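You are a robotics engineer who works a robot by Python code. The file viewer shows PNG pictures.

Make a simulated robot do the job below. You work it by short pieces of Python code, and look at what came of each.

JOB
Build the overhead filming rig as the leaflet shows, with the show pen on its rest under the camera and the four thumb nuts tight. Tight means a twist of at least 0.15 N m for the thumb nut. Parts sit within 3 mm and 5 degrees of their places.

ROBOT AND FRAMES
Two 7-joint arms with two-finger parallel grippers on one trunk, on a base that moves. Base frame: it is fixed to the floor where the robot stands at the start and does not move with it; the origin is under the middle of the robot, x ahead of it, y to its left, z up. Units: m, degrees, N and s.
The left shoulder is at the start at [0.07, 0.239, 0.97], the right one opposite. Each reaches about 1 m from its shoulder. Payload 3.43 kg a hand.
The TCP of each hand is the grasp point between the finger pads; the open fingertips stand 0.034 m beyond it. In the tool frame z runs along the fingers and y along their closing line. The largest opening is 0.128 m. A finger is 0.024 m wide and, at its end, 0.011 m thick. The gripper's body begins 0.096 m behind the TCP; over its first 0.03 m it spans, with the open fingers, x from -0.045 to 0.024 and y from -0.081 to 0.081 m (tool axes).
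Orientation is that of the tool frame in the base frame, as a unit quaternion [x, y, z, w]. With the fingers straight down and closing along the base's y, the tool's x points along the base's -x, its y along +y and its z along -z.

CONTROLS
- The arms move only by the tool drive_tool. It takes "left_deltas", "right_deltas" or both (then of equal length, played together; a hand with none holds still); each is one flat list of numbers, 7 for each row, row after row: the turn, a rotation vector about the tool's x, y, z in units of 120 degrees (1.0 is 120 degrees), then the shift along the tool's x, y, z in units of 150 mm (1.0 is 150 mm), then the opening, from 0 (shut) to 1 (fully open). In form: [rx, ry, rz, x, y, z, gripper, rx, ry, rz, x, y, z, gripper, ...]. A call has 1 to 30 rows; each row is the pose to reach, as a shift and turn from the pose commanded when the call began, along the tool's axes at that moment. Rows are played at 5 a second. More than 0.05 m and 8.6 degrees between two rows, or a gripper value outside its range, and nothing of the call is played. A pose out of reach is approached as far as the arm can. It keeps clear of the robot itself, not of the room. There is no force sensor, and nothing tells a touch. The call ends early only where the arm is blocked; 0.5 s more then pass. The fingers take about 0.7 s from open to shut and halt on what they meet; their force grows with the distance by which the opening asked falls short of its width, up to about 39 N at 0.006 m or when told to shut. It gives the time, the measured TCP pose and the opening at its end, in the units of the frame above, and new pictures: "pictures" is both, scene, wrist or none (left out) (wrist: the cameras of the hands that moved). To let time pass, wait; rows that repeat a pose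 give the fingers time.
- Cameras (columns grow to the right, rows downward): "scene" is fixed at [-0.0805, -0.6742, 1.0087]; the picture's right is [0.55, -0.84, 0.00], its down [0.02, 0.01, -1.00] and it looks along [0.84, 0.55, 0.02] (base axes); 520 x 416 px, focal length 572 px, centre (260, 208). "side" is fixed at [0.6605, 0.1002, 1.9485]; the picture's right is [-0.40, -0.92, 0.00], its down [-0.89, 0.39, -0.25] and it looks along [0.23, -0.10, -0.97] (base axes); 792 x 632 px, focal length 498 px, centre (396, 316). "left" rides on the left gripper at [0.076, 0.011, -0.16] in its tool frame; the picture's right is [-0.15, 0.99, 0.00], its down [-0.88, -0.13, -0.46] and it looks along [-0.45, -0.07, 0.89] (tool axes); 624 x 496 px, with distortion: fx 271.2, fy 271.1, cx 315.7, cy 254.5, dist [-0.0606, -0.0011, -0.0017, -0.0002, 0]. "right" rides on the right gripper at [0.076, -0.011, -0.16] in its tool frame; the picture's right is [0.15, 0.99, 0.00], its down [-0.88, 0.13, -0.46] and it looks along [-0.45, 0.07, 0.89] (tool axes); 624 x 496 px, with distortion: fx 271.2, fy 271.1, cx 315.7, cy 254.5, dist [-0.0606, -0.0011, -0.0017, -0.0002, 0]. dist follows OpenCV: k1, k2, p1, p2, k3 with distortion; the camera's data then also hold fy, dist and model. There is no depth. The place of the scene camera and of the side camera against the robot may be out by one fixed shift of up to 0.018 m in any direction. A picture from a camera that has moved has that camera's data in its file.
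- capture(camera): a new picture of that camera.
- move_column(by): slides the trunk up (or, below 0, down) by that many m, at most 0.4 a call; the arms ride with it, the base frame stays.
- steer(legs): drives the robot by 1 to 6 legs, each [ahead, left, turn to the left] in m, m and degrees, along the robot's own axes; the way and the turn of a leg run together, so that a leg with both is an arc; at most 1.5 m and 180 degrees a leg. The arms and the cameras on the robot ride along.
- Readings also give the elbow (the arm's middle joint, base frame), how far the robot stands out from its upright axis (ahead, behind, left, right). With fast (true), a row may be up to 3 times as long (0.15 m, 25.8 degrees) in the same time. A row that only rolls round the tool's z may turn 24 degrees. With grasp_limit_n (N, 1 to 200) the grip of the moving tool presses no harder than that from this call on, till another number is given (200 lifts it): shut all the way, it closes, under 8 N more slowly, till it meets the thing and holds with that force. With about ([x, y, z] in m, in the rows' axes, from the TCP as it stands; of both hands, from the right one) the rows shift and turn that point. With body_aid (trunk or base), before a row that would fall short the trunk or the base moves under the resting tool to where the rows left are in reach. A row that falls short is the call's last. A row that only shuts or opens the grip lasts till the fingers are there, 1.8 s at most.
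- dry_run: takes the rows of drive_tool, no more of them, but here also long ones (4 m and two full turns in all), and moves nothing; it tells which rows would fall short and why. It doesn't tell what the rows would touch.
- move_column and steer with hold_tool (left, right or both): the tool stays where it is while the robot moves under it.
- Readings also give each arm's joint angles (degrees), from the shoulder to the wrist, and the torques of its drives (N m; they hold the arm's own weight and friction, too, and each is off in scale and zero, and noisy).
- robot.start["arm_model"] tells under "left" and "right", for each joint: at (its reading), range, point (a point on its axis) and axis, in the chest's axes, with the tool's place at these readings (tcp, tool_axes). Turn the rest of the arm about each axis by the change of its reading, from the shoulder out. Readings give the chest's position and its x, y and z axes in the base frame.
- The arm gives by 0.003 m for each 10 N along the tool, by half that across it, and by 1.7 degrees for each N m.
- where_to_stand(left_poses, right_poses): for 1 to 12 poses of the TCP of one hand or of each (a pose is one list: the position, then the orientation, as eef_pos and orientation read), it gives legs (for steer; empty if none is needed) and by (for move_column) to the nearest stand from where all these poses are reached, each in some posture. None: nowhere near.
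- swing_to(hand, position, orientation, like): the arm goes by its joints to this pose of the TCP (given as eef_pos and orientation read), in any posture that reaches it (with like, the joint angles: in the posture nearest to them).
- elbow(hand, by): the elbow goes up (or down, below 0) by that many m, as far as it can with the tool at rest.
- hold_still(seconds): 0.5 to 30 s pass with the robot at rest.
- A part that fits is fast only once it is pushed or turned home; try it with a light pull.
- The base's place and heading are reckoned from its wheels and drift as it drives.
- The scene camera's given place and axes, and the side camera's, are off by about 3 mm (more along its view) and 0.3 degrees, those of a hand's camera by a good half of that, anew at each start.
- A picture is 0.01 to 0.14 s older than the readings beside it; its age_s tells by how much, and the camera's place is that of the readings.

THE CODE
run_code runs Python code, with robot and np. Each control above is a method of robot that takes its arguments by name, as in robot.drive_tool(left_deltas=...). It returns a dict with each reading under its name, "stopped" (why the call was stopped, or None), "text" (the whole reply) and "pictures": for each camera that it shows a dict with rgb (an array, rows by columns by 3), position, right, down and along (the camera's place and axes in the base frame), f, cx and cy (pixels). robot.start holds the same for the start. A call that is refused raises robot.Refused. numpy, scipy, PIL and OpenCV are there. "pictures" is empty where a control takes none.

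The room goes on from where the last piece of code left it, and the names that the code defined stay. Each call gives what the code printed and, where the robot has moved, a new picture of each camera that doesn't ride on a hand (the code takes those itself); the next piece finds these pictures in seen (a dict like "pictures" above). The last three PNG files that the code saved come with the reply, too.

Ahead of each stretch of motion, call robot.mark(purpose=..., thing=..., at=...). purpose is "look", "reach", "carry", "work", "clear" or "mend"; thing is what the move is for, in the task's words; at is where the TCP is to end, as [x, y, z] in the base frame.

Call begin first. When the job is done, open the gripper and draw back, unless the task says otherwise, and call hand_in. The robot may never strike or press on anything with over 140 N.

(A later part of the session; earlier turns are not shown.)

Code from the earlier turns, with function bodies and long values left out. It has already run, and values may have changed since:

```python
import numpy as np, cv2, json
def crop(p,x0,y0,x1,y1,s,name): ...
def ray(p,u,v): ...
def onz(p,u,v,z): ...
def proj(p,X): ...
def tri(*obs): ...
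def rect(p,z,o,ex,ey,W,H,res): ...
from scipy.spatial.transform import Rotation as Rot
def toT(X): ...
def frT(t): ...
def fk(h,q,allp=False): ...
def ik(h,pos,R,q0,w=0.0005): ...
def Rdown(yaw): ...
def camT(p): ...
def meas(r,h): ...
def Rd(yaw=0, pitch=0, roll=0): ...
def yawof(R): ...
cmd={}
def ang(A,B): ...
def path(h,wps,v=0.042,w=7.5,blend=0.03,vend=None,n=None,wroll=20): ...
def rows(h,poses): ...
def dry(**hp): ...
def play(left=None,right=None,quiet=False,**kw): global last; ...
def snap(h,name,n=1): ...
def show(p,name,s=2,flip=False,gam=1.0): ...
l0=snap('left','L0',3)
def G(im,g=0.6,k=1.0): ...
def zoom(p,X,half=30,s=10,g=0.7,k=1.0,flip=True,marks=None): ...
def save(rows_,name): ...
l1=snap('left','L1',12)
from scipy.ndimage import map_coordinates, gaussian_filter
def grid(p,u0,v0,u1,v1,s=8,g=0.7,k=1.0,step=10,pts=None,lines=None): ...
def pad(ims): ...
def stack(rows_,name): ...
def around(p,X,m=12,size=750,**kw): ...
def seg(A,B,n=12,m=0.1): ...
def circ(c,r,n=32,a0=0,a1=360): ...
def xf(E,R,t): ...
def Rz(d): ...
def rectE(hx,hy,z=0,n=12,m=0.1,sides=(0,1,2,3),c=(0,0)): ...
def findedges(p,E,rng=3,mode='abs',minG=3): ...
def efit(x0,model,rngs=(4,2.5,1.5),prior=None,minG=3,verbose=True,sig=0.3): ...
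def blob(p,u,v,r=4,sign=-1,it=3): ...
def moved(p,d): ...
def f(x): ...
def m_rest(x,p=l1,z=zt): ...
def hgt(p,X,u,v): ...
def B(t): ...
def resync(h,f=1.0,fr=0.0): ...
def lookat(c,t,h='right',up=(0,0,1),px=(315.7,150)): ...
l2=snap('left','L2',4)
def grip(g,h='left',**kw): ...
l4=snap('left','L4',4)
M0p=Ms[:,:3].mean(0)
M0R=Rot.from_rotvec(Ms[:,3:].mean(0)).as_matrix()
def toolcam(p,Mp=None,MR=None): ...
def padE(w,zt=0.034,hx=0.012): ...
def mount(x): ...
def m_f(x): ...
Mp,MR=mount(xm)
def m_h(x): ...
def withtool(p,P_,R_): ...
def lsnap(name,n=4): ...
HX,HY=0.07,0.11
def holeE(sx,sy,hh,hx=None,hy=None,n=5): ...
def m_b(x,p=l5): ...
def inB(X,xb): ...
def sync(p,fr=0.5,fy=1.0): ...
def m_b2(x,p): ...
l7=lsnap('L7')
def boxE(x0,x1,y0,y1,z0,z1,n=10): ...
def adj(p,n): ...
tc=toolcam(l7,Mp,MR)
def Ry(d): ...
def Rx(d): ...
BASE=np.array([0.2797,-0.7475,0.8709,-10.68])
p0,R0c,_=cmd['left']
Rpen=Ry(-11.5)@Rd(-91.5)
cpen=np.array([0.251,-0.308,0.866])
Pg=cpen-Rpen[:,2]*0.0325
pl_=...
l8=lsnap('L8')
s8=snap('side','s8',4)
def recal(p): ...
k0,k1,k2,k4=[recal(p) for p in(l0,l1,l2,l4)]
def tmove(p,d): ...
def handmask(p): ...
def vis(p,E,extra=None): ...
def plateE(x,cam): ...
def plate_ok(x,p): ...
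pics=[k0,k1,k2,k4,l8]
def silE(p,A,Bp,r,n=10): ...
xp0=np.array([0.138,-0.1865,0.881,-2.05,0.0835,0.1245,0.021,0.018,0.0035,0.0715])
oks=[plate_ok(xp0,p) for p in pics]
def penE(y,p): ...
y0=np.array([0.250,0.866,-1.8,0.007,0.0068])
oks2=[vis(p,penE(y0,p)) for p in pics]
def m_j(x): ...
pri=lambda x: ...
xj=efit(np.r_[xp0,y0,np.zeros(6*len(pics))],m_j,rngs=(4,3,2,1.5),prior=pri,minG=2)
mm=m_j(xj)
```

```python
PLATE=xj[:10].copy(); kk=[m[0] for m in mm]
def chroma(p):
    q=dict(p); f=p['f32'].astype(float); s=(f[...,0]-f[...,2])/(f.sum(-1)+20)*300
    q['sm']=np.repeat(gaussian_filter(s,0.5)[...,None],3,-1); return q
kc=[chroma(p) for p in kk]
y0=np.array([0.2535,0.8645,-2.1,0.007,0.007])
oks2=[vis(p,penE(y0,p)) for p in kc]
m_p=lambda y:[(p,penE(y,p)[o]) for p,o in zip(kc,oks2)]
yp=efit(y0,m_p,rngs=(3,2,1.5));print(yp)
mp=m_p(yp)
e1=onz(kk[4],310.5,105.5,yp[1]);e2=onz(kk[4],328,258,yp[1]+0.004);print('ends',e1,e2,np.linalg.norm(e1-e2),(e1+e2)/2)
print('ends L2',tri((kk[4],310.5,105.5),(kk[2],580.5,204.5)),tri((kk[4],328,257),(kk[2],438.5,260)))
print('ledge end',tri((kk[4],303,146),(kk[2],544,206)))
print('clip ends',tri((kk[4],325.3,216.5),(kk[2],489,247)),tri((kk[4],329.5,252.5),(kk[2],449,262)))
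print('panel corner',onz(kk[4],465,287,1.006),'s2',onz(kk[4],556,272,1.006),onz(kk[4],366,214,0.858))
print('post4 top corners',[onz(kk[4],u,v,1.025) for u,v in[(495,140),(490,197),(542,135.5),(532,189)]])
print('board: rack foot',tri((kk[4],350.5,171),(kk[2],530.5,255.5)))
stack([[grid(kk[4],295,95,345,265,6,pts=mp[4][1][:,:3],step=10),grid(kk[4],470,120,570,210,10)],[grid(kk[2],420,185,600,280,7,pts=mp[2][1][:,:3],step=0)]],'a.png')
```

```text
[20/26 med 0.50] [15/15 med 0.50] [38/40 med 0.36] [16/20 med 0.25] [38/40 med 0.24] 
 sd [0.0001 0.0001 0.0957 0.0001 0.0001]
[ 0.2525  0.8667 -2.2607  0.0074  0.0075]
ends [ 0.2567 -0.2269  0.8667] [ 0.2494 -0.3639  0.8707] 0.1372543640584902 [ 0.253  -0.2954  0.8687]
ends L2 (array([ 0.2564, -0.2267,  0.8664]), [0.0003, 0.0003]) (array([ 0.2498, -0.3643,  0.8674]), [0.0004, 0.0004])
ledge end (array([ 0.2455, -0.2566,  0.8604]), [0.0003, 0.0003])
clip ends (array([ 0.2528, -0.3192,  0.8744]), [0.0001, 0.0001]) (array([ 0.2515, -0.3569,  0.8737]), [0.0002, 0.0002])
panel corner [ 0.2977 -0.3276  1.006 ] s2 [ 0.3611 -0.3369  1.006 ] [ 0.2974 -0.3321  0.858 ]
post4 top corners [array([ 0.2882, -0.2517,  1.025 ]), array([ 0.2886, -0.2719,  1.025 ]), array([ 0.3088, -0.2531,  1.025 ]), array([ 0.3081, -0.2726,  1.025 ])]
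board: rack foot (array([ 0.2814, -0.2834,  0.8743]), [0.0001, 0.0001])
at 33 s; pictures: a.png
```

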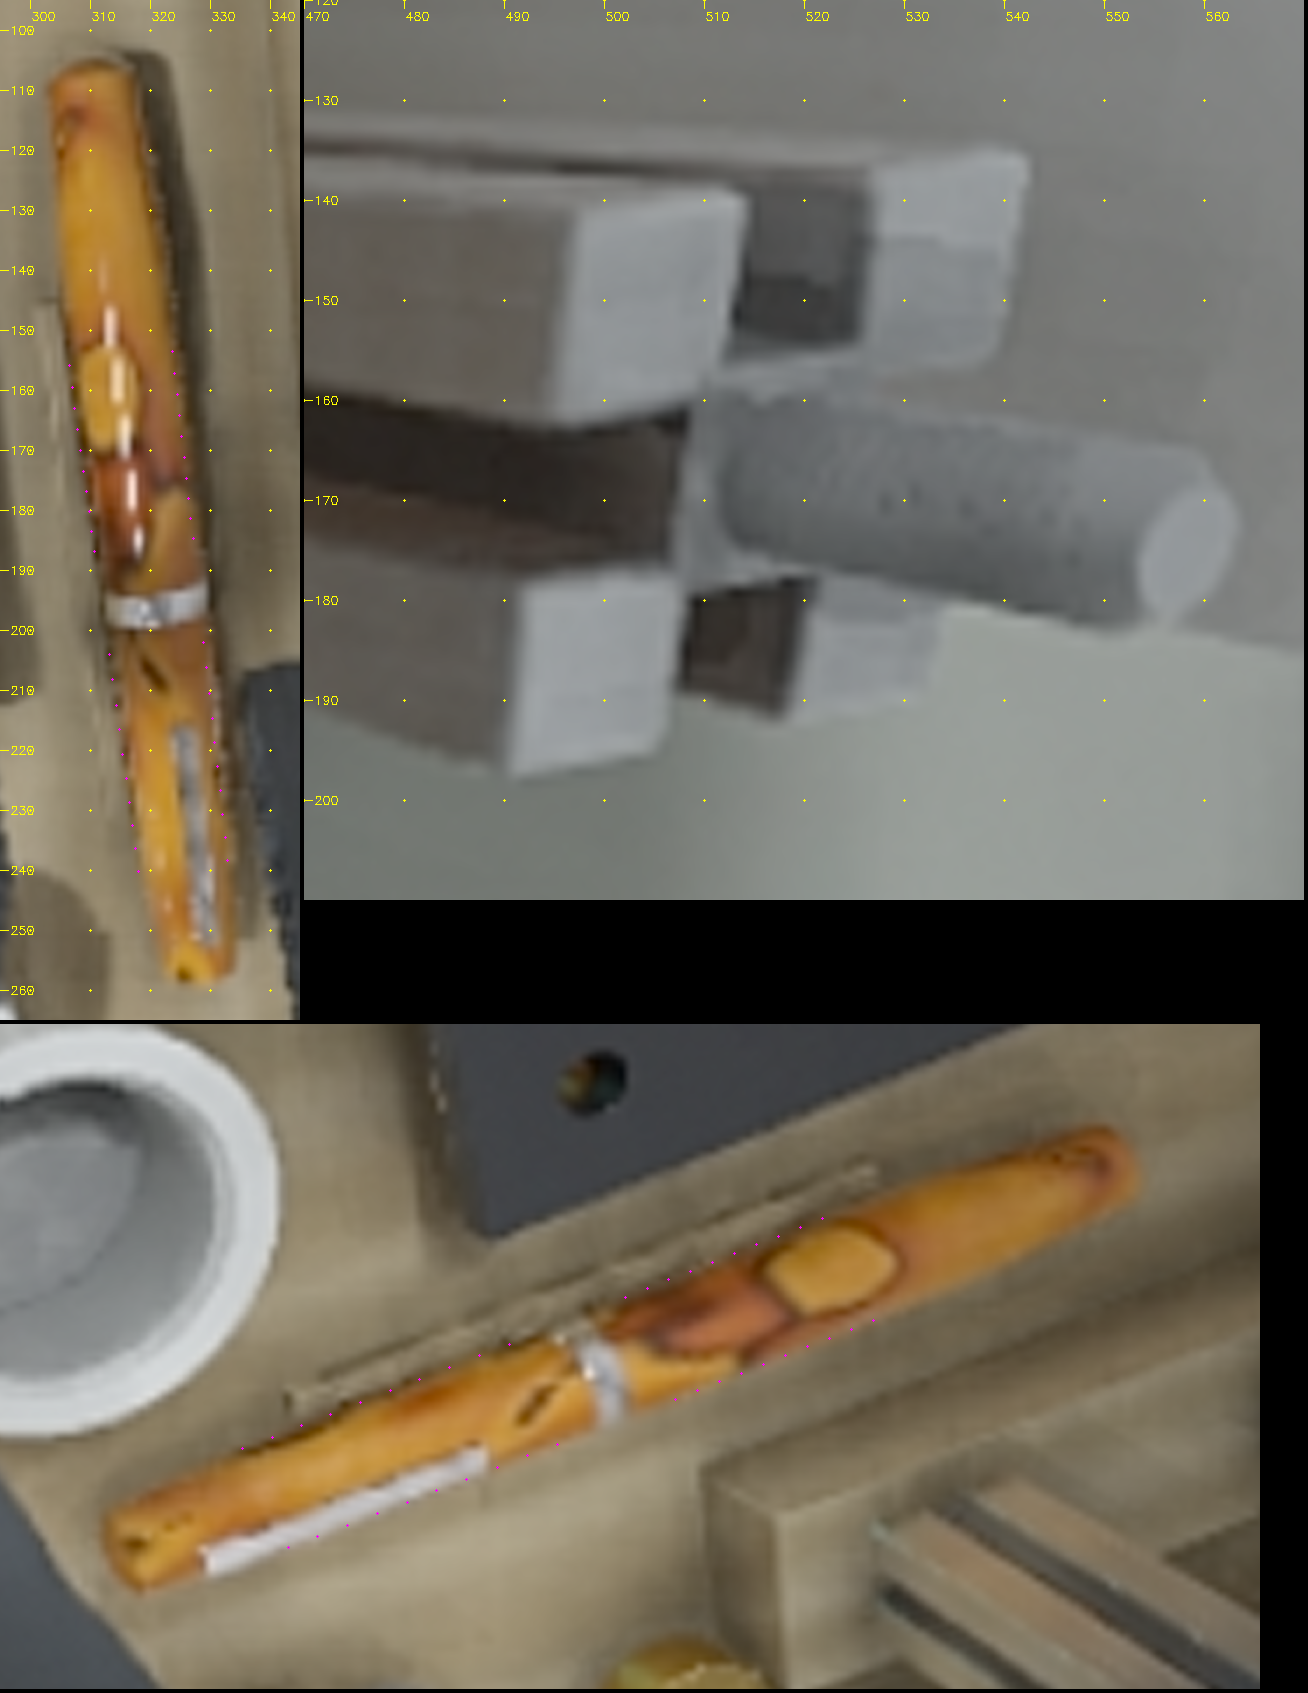

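```python
def locate(p,Efun,rngs=(4,2.5,1.5),sp=0.002,sr=0.002,minG=2,verbose=True):
    """refine the tool pose of picture p on known edges; Efun(p)->E"""
    E=Efun(p)
    d=efit(np.zeros(6),lambda d:[(tmove(p,d),E)],rngs=rngs,prior=lambda d:np.r_[d[:3]/sp,d[3:]/sr],minG=minG,verbose=verbose)
    q=tmove(p,d); q['E']=E
    print('tool',q['tool'][0],'d mm',(d[:3]*1000).round(1),'deg',np.degrees(d[3:]).round(2),'| vs cmd',((q['tool'][0]-p['cmd'][0])*1000).round(1),Rot.from_matrix(q['tool'][1]@p['cmd'][1].T).as_rotvec(degrees=True).round(2))
    return q
Eplate=lambda p:plateE(PLATE,None)[plate_ok(PLATE,p)]
sync(kk[4])
upen=Rz(-2.26)@[0,1,0]; cpen=np.array([0.2527,-0.2955,0.866])-0.011*upen
Rpen=Rz(-2.26)@Ry(-11.5)@Rd(-90); Pg=cpen-Rpen[:,2]*0.032
play(left=path('left',[(Pg-Rpen[:,2]*0.03,Rpen,0.19),(Pg-Rpen[:,2]*0.004,Rpen,0.19)],v=0.014,blend=0.008))
l9=locate(lsnap('L9'),Eplate)
P_,R_=l9['tool'];print('pen in tool',R_.T@(cpen-P_))
stack([[grid(l9,200,60,440,320,4,pts=np.vstack([l9['E'][:,:3],penE(yp,l9)[:,:3]]),step=0)]],'a.png')
```

```text
t=34.1 left cmd [ 0.2451 -0.3062  0.9013] err mm [-0.9 -1.2  0.4] rot [0.03 0.13 0.09] w 0.0239 
   q [92.1, 65.6, -115.8, 100.0, 79.0, -56.8, -53.3] tau [20.21, -1.9, 11.52, -0.75, -0.3, 0.28, 0.1] elbow [-0.079 -0.156  1.273]
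[41/43 med 0.11] 
 sd [0.0001 0.0001 0.0003 0.0018 0.0013 0.0008]
tool [ 0.2445 -0.3066  0.9024] d mm [-0.2  0.2  0.3] deg [ 0.03 -0.05  0.02] | vs cmd [-0.6 -0.4  1.1] [-0.08  0.03  0.2 ]
pen in tool [0.0005 0.0003 0.0372]
at 34 s; pictures: scene, side, a.png
```

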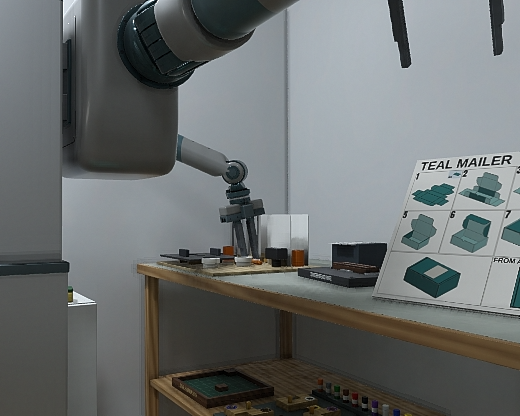

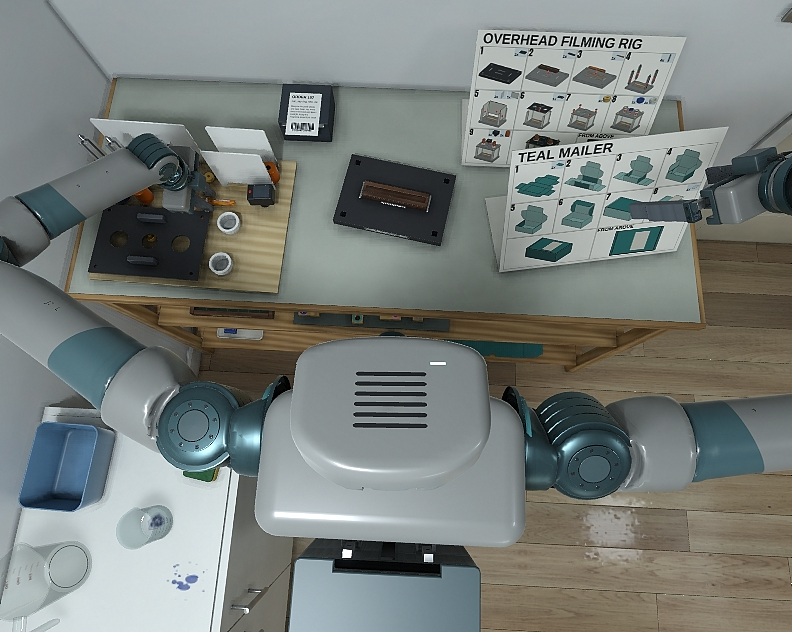

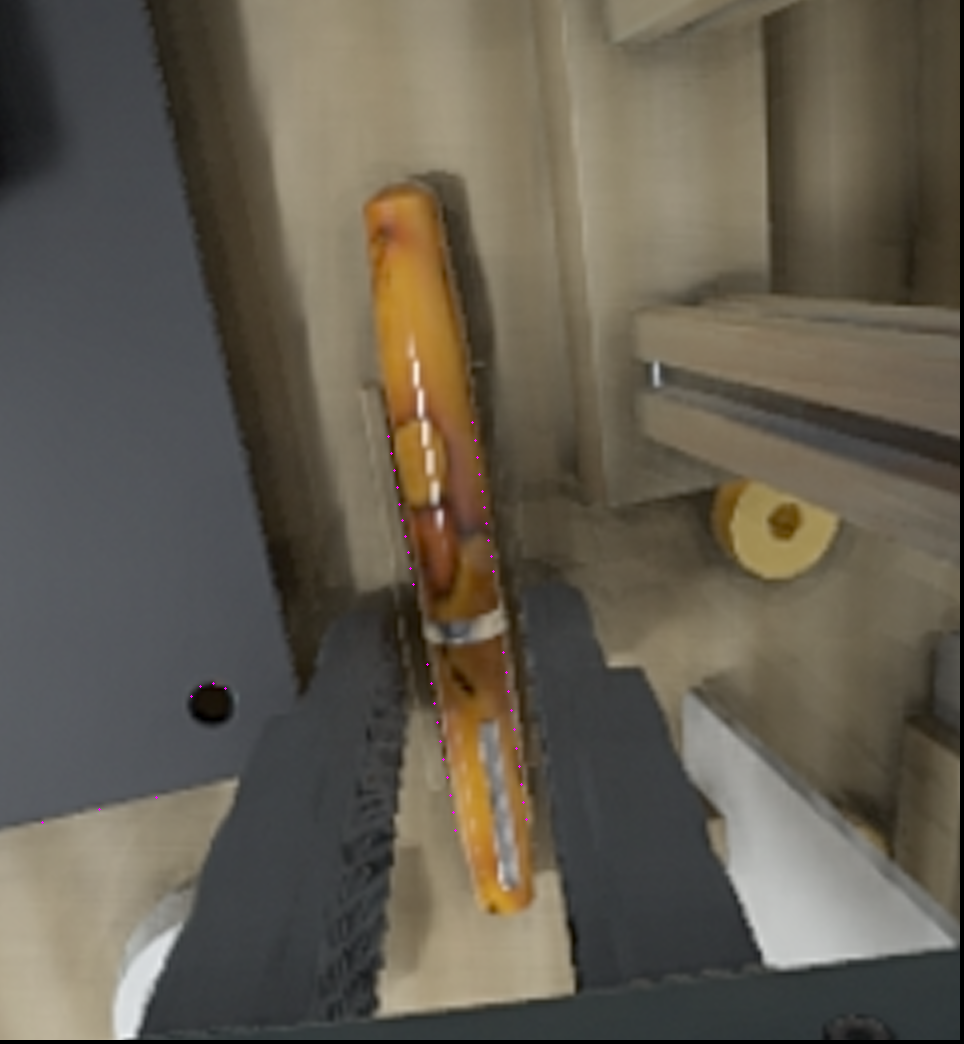

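```python
sync(l9,0.3,0.7)
Pg=cpen-Rpen[:,2]*0.0317
play(left=[((cmd['left'][0]+Pg)/2,Rpen,0.19),(Pg,Rpen,0.19)],quiet=True)
grip(0,grasp_limit_n=14)
l10=locate(lsnap('L10'),Eplate)
P_,R_=l10['tool'];print('pen in tool',R_.T@(cpen-P_))
stack([[grid(l10,250,90,380,320,5,pts=np.vstack([penE(yp,l10)[:,:3]]),step=0)]],'a.png')
```

```text
t=40.0 left cmd [ 0.246  -0.3062  0.8971] err mm [-1.6  0.5  1.6] rot [0.29 0.5  0.02] w 0.0174 
   q [91.5, 65.2, -115.7, 99.3, 79.2, -56.8, -53.8] tau [22.82, -5.02, 12.81, -1.42, -1.11, 1.38, 0.07] elbow [-0.072 -0.153  1.269]
[43/44 med 0.18] 
 sd [0.0001 0.0001 0.0003 0.0018 0.0013 0.0008]
tool [ 0.2435 -0.3054  0.8977] d mm [-0.6  0.3 -0.6] deg [ 0.02 -0.07  0.04] | vs cmd [-2.5  0.9  0.6] [0.08 0.49 0.01]
pen in tool [-0.0008  0.0026  0.0328]
at 41 s; pictures: scene, side, a.png
```

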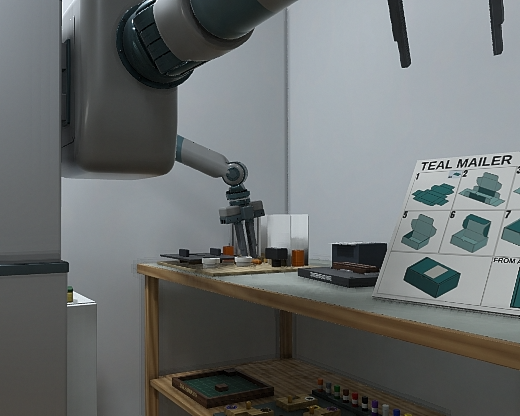

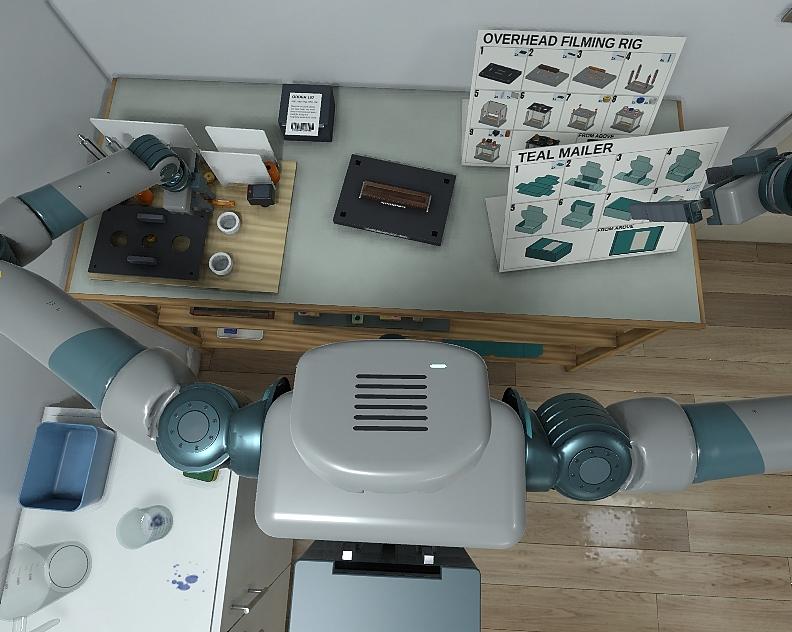

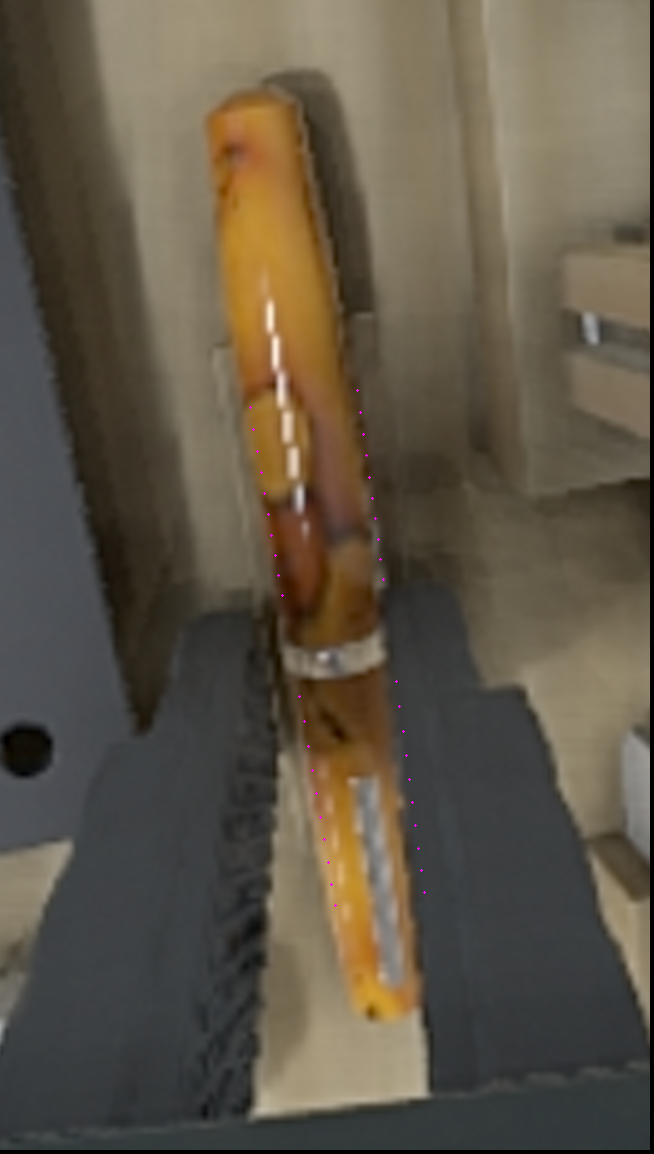

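```python
p0=cmd['left'][0].copy()
robot.mark(purpose="carry",thing="show pen",at=B((0.279,-0.758,0.925)))
play(left=[(p0+[-0.0003*i,0,0.0009*i],Rpen,0) for i in(1,2,3)])
l11=locate(lsnap('L11'),Eplate)
P_,R_=l11['tool'];print('old pen place in tool',R_.T@(cpen-P_))
def m_ph(p):
    q=chroma(toolcam(p,Mp,MR))
    def f(y):
        u=Rz(y[2])@Ry(y[3])@[1,0,0]; c=np.array([0,y[0],y[1]])
        return [(q,np.vstack([silE(q,c+0.018*u,c+0.045*u,0.0074),silE(q,c-0.04*u,c-0.015*u,0.0074)]))]
    return f
stack([[grid(l11,250,90,380,320,5,pts=np.vstack([penE(yp,l11)[:,:3]]),step=10)]],'a.png')
```

```text
t=43.0 left cmd [ 0.2451 -0.3062  0.8998] err mm [-0.   0.1 -1. ] rot [0.13 0.06 0.1 ] w 0.0137 
   q [91.5, 65.5, -115.5, 99.6, 78.9, -56.7, -53.6] tau [20.34, -3.12, 11.26, -1.47, -0.22, 0.24, 0.09] elbow [-0.073 -0.154  1.272]
[44/45 med 0.12] 
 sd [0.0001 0.0001 0.0002 0.0017 0.0012 0.0008]
tool [ 0.2453 -0.3057  0.8995] d mm [-0.3  0.   0.8] deg [ 0.05 -0.08 -0.01] | vs cmd [ 0.3  0.6 -0.2] [0.08 0.   0.04]
old pen place in tool [-0.0006  0.0002  0.0342]
at 43 s; pictures: scene, side, a.png
```

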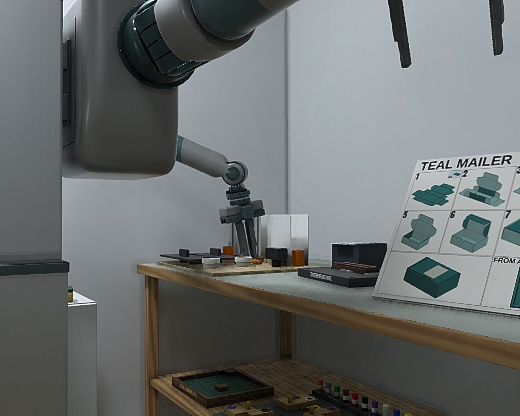

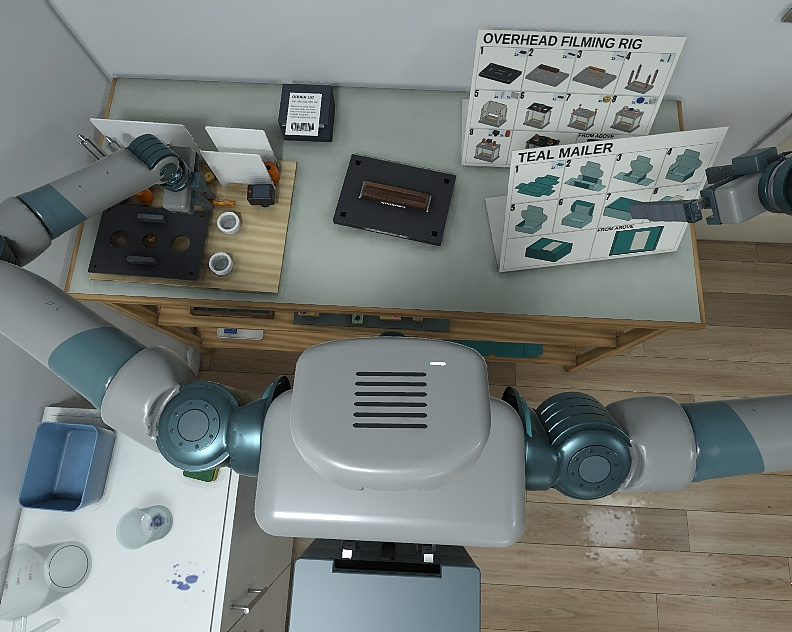

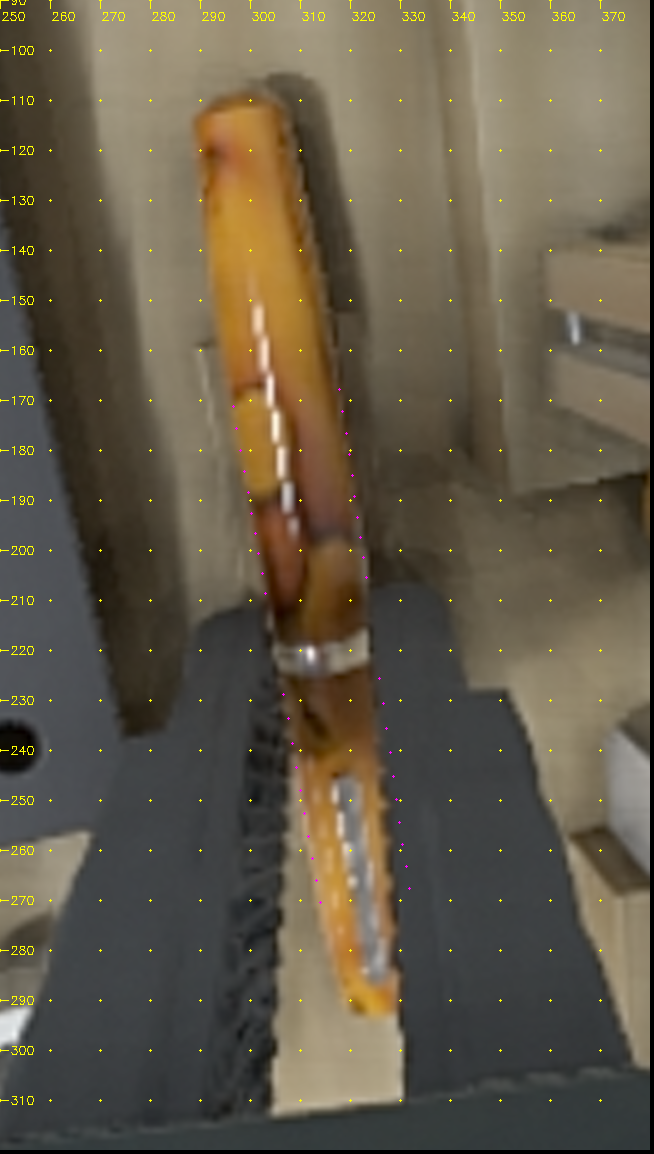

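```python
sync(l11,0.3,0.7)
p0=cmd['left'][0].copy()
Rpl=Rz(BASE[3])@Ry(-7)@Rd(-90); pen_in=np.array([0.0104,0,0.032])
Pp=np.r_[BASE[:2],0.887]-Rpl@pen_in
pl_=path('left',[(p0-Rpen[:,2]*0.075,Rpen,0),((0.225,-0.53,0.985),Rz(-5)@Ry(-10)@Rd(-90)),(Pp+[0,0,0.06],Rpl),(Pp+[0,0,0.022],Rpl)],v=0.035,blend=0.025)
play(left=pl_)
def Ebase(p):
    E=np.vstack([holeE(sx,sy,.0065) for sx in(-1,1) for sy in(-1,1)]+[rectE(0.09,0.13,0,24,0.04)]); E=xf(E,Rz(BASE[3]),BASE[:3])
    ok=vis(p,E); nrm=np.cross(E[:,3:],[0,0,1]); ok[80:]&=((p['position']-E[:,:3])*nrm).sum(1)[80:]<0.002
    return E[ok]
l12=locate(lsnap('L12'),Ebase)
yh=efit([0,0.032,0,0],m_ph(l12),rngs=(2.5,1.5),prior=lambda y:[(y[1]-0.032)/0.002,y[3]/1.0]);print(yh)
q=toolcam(l12,Mp,MR)
stack([[grid(l12,130,0,470,320,3,pts=l12['E'][:,:3],step=0),grid(q,270,90,350,310,5,pts=m_ph(l12)(yh)[0][1][:,:3])]],'a.png')
```

```text
t=47.9 left cmd [ 0.2739 -0.757   0.9408] err mm [-0.1  0.3  0.6] rot [ 0.04 -0.09 -0.14] w 0.0137 
   q [93.0, 16.1, -108.9, 94.1, 84.6, -69.0, -20.9] tau [30.29, -0.15, 11.55, -1.15, -0.2, 0.24, 0.11] elbow [ 0.14  -0.445  1.284]
[108/108 med 0.11] 
 sd [0.0002 0.0001 0.0001 0.0011 0.0016 0.0004]
tool [ 0.2743 -0.7572  0.9411] d mm [ 0.2 -0.4  0.8] deg [-0.04  0.09  0.11] | vs cmd [ 0.3 -0.2  0.3] [-0.08  0.04 -0.1 ]
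[39/40 med 0.29] 
 sd [0.0001 0.001  0.1149 0.9255]
[-0.0013  0.0323  0.5569  1.6532]
at 48 s; pictures: scene, side, a.png
```

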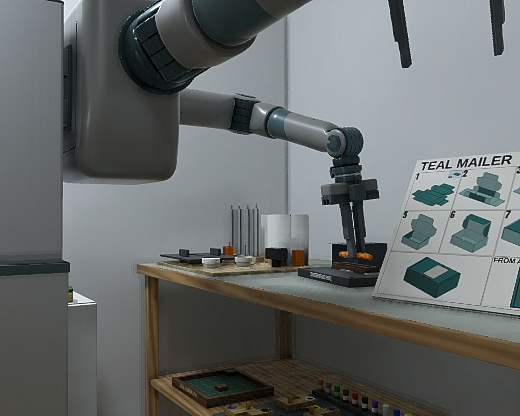

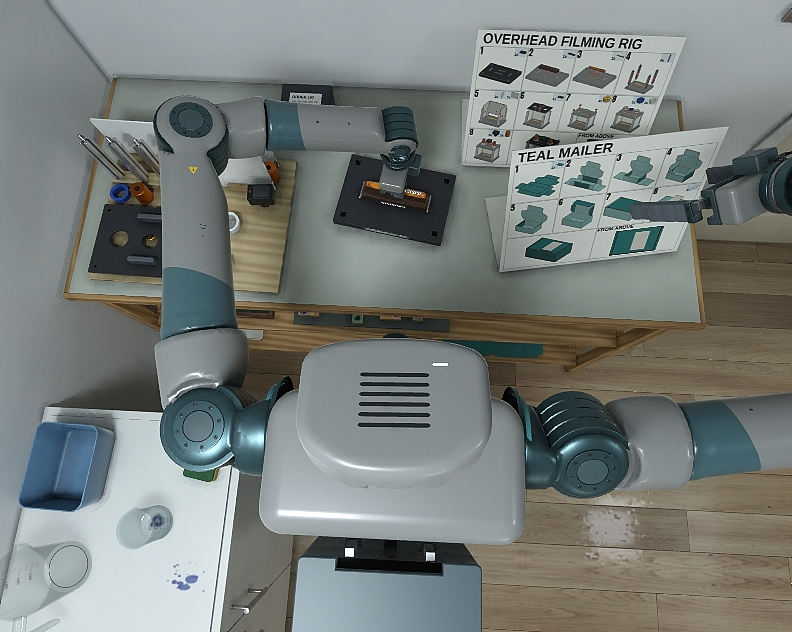

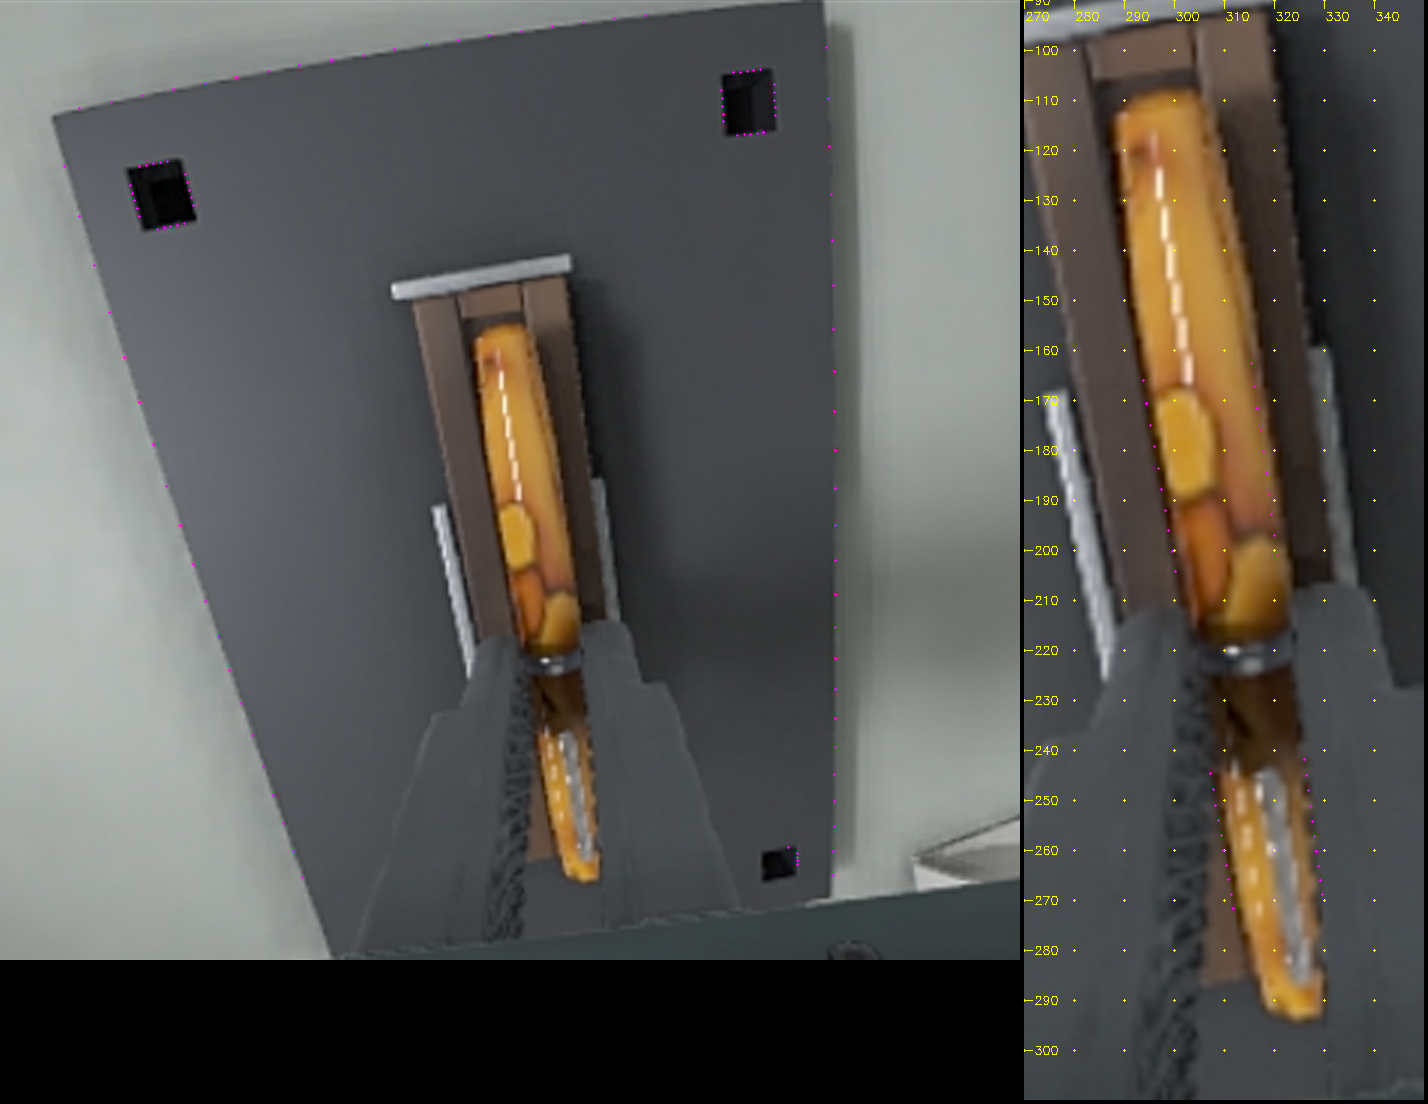

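```python
q=toolcam(l12,Mp,MR)
n_=onz(q,297.3,109.3,0.032); print(n_,[onz(q,324.3,292.3,z) for z in(0.028,0.030,0.032)])
# same reading of the ends while it lay on the board
P_,R_=l9['tool'];print('L9 true ends in tool',R_.T@(np.array([0.2564,-0.2267,0.866])-P_),R_.T@(np.array([0.2498,-0.3643,0.866])-P_))
q9=toolcam(l9,Mp,MR);print(onz(q9,299.7,107,0.037),onz(q9,326.5,287.3,0.037))
def m_r(x): return [(l12,xf(np.vstack([seg((-.018,.078,0),(.018,.078,0),10),seg((-.018,.078,0),(-.018,.03,0),12),seg((.018,.078,0),(.018,.03,0),12)]),Rz(BASE[3]+x[2]),BASE[:3]+Rz(BASE[3])@[x[0],x[1],0.016]))]
xr=efit([0,0,0],m_r,rngs=(2,1.5));print('rest on base',xr)
print('groove',[inB(onz(l12,u,v,0.887),BASE) for u,v in[(282.3,98),(304.3,94.5),(284,106.5),(304.5,103.5)]])
```

```text
[0.0788 0.0001 0.032 ] [array([-0.0586, -0.0013,  0.028 ]), array([-0.06  , -0.0014,  0.03  ]), array([-0.0614, -0.0016,  0.032 ])]
L9 true ends in tool [0.0804 0.0016 0.0373] [-0.0574 -0.0001  0.0372]
[0.08   0.0016 0.037 ] [-0.06    0.0007  0.037 ]
[34/34 med 0.14] 
 sd [0.0002 0.0001 0.2159]
rest on base [0.0006 0.0005 0.1974]
groove [array([-0.0069,  0.0774,  0.0161]), array([0.0085, 0.0773, 0.0161]), array([-0.0068,  0.072 ,  0.0161]), array([0.0077, 0.0718, 0.0161])]
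at 48 s; pictures: none, as the robot has not moved
```

```python
sync(l12,0.3,0.7)
Rpl=Rz(BASE[3]+0.2+0.45)@Ry(-7)@Rd(-90); pen_in=np.array([0.0098,-0.0005,0.031])
Pp=BASE[:3]+Rz(BASE[3])@[0.0006,0.0005,0.016+0.0058]-Rpl@pen_in
play(left=path('left',[(Pp+[0,0,0.008],Rpl),(Pp,Rpl)],v=0.006,blend=0.003))
l13=locate(lsnap('L13'),Ebase);P_,R_=l13['tool'];print('pen in base',inB(P_+R_@pen_in,BASE))
stack([[grid(l13,240,80,380,310,5)]],'a.png')
```

```text
t=49.5 left cmd [ 0.2754 -0.7562  0.9235] err mm [-0.6  0.3  0.1] rot [ 0.08  0.01 -0.28] w 0.0137 
   q [91.5, 15.8, -109.4, 93.1, 83.2, -68.3, -20.5] tau [30.11, -2.16, 11.46, -0.61, 0.03, 0.1, 0.04] elbow [ 0.141 -0.449  1.27 ]
[96/96 med 0.20] 
 sd [0.0002 0.0001 0.0001 0.0011 0.0017 0.0005]
tool [ 0.2752 -0.756   0.9238] d mm [ 0.  -0.3  0.5] deg [-0.1   0.12 -0.03] | vs cmd [-0.3  0.2  0.3] [-0.09  0.09 -0.23]
pen in base [0.0003 0.0006 0.0221]
at 49 s; pictures: scene, side, a.png
```

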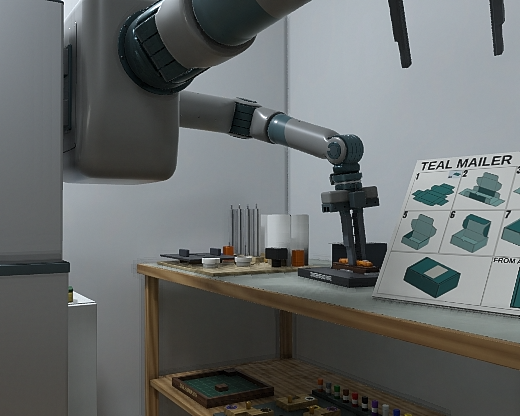

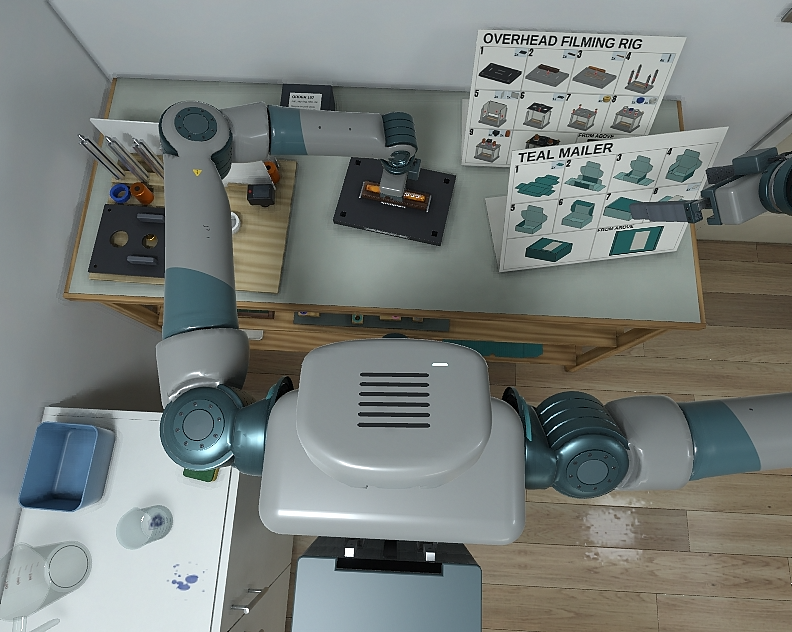

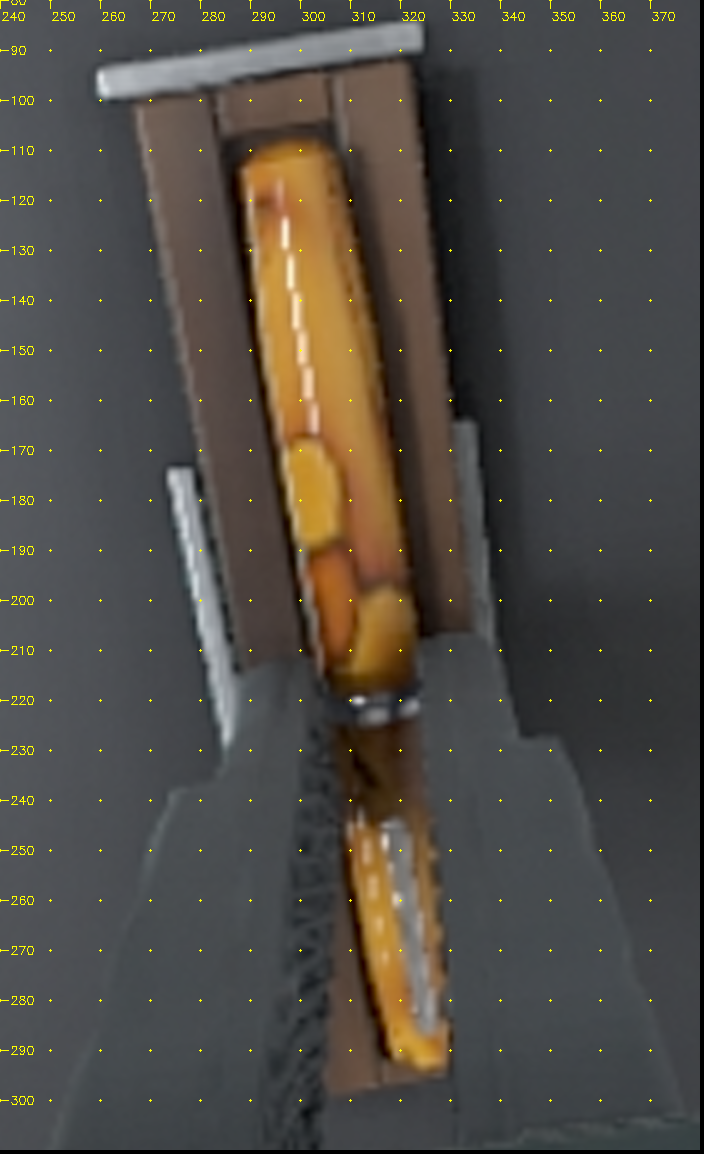

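```python
p0,Rc,_=cmd['left']
robot.mark(purpose="clear",thing="show pen",at=B(p0))
play(left=[(p0+[0.0003,0,-0.001],Rc,0.0),(p0+[0.0003,0,-0.001],Rc,0.2)])
l14=locate(lsnap('L14'),Ebase); c4=snap('scene','c4',4)
kc14=chroma(l14)
def m_pp(y):
    u=Rz(BASE[3]+y[1])@[0,1,0]; c=BASE[:3]+Rz(BASE[3])@[y[0],0,y[2]]
    return [(kc14,np.vstack([silE(kc14,c+0.008*u,c+0.035*u,0.0074),silE(kc14,c-0.05*u,c-0.028*u,0.0074)]))]
yy=efit([0.0006,0.2,0.016],m_pp,rngs=(2,1.5),prior=lambda y:[(y[2]-0.016)/0.001]);print(yy)
stack([[grid(l14,240,80,380,310,5,pts=m_pp(yy)[0][1][:,:3]),grid(c4,325,245,385,285,12)]],'a.png')
```

```text
t=50.1 left cmd [ 0.2757 -0.7562  0.9225] err mm [-0.6  0.2  1.3] rot [ 0.08  0.01 -0.28] w 0.0258 
   q [91.5, 15.8, -109.4, 92.9, 83.5, -68.4, -20.8] tau [29.06, -0.26, 10.16, -1.26, -0.19, 0.16, 0.1] elbow [ 0.141 -0.449  1.27 ]
[94/94 med 0.19] 
 sd [0.0002 0.0001 0.0001 0.0012 0.0017 0.0005]
tool [ 0.2754 -0.7562  0.924 ] d mm [ 0.5 -0.1  0.8] deg [-0.05  0.11 -0.01] | vs cmd [-0.4 -0.   1.5] [-0.02  0.21 -0.28]
[33/40 med 0.21] 
 sd [0.0001 0.0952 0.0008]
[ 0.0006 -0.2845  0.0167]
at 50 s; pictures: scene, side, a.png
```

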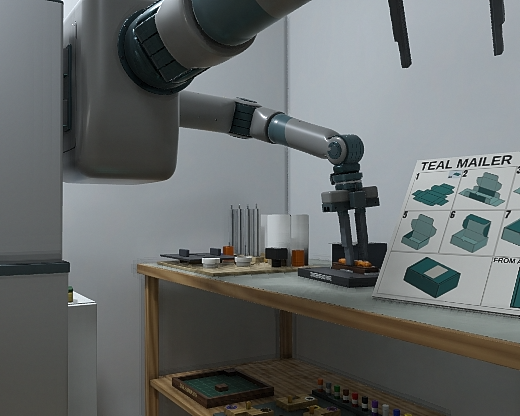

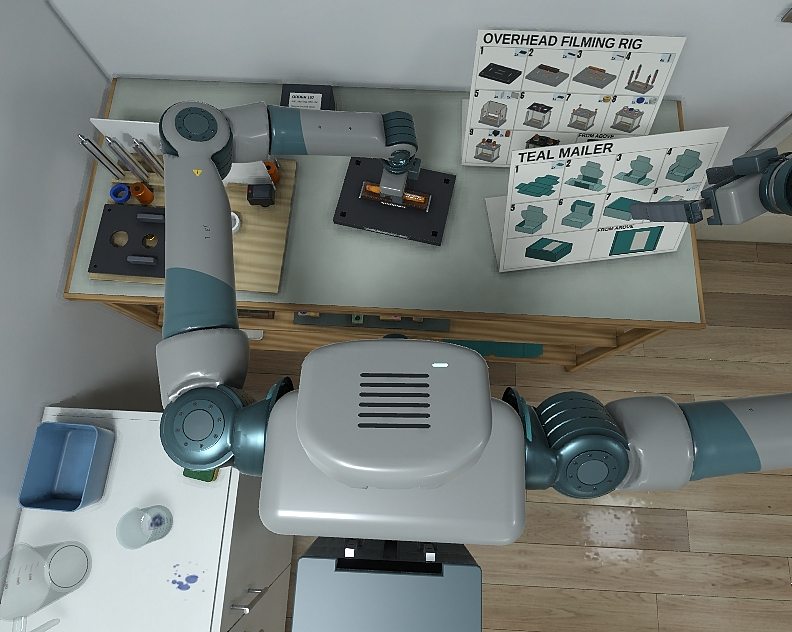

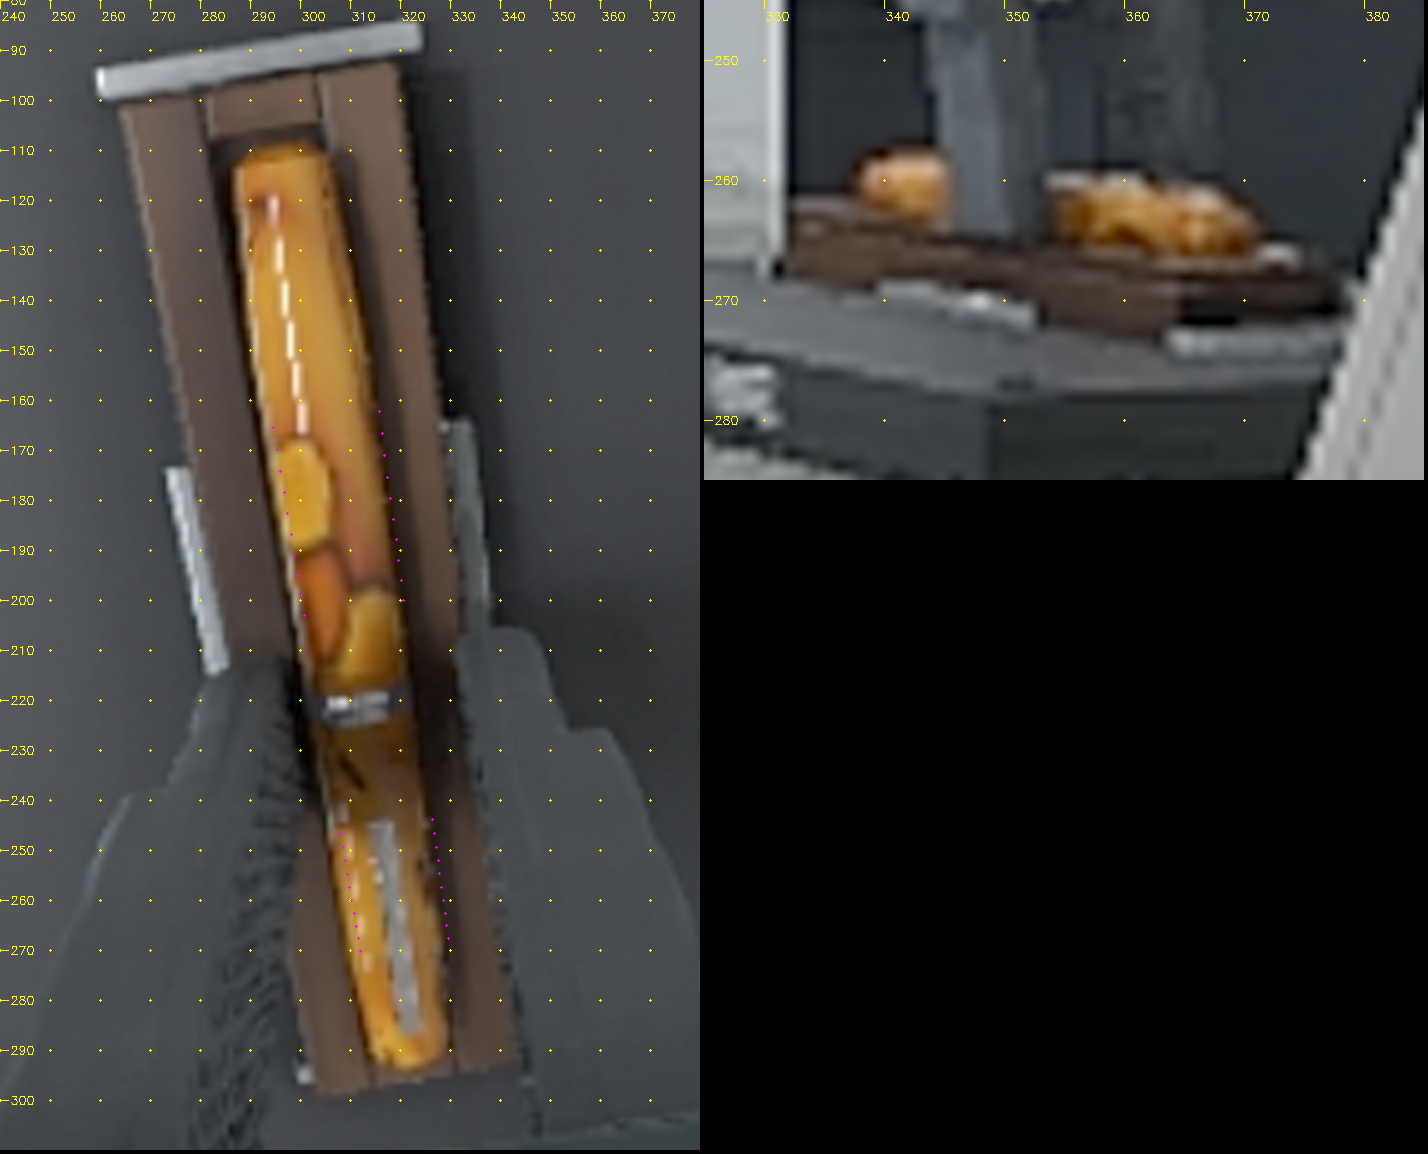

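```python
sync(l14,0.3,0.7)
KY=-2.2; ZS=1.0255
POST={4:np.array([0.2985,-0.2623])}
for i in(3,2,1): POST[i]=POST[4]+(4-i)*0.0577*(Rz(KY)@[0,1,0])[:2]
p0,Rc,_=cmd['left']
robot.mark(purpose="reach",thing="post",at=B(np.r_[POST[4],0.995]))
pl_=path('left',[(p0+[-0.004,0,0.07],Rc,0.2),((0.26,-0.52,1.10),Rd(-52),0.27),(np.r_[POST[4],1.09],Rd(KY),0.29)],blend=0.03)
dry(left=pl_);play(left=pl_)
l15=locate(lsnap('L15'),Eplate); s15=snap('side','s15',4)
def postTop(x):
    E=[rectE(0.0035,0.0035,0,3,0.25,c=(sx*0.0065,sy*0.0065)) for sx in(-1,1) for sy in(-1,1)]
    return xf(np.vstack(E),Rz(x[3]),np.array(x[:3]))
E=np.vstack([postTop([*POST[i],ZS,KY]) for i in(2,3,4)])
stack([[grid(l15,150,0,624,330,3,step=0,pts=l15['E'][:,:3])],[grid(l15,285,195,420,260,8,pts=E[:,:3]),grid(s15,345,165,445,225,4,step=0)]],'a.png')
```

```text
every row is in reach
t=54.2 left cmd [ 0.2985 -0.2623  1.09  ] err mm [-0.2  1.4 -2.3] rot [ 0.3  -0.29  0.16] w 0.0361 
   q [108.3, 58.2, -111.1, 78.6, 100.1, -86.4, 16.6] tau [24.28, -10.56, 11.83, -2.7, -0.15, 0.04, 0.1] elbow [-0.035 -0.186  1.34 ]
[52/55 med 0.12] 
 sd [0.0004 0.0004 0.0004 0.0017 0.0019 0.0009]
tool [ 0.2964 -0.2614  1.087 ] d mm [-0.8 -0.5  0.1] deg [-0.03  0.01 -0.12] | vs cmd [-2.1  0.9 -3. ] [ 0.28 -0.3   0.  ]
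at 54 s; pictures: scene, side, a.png
```

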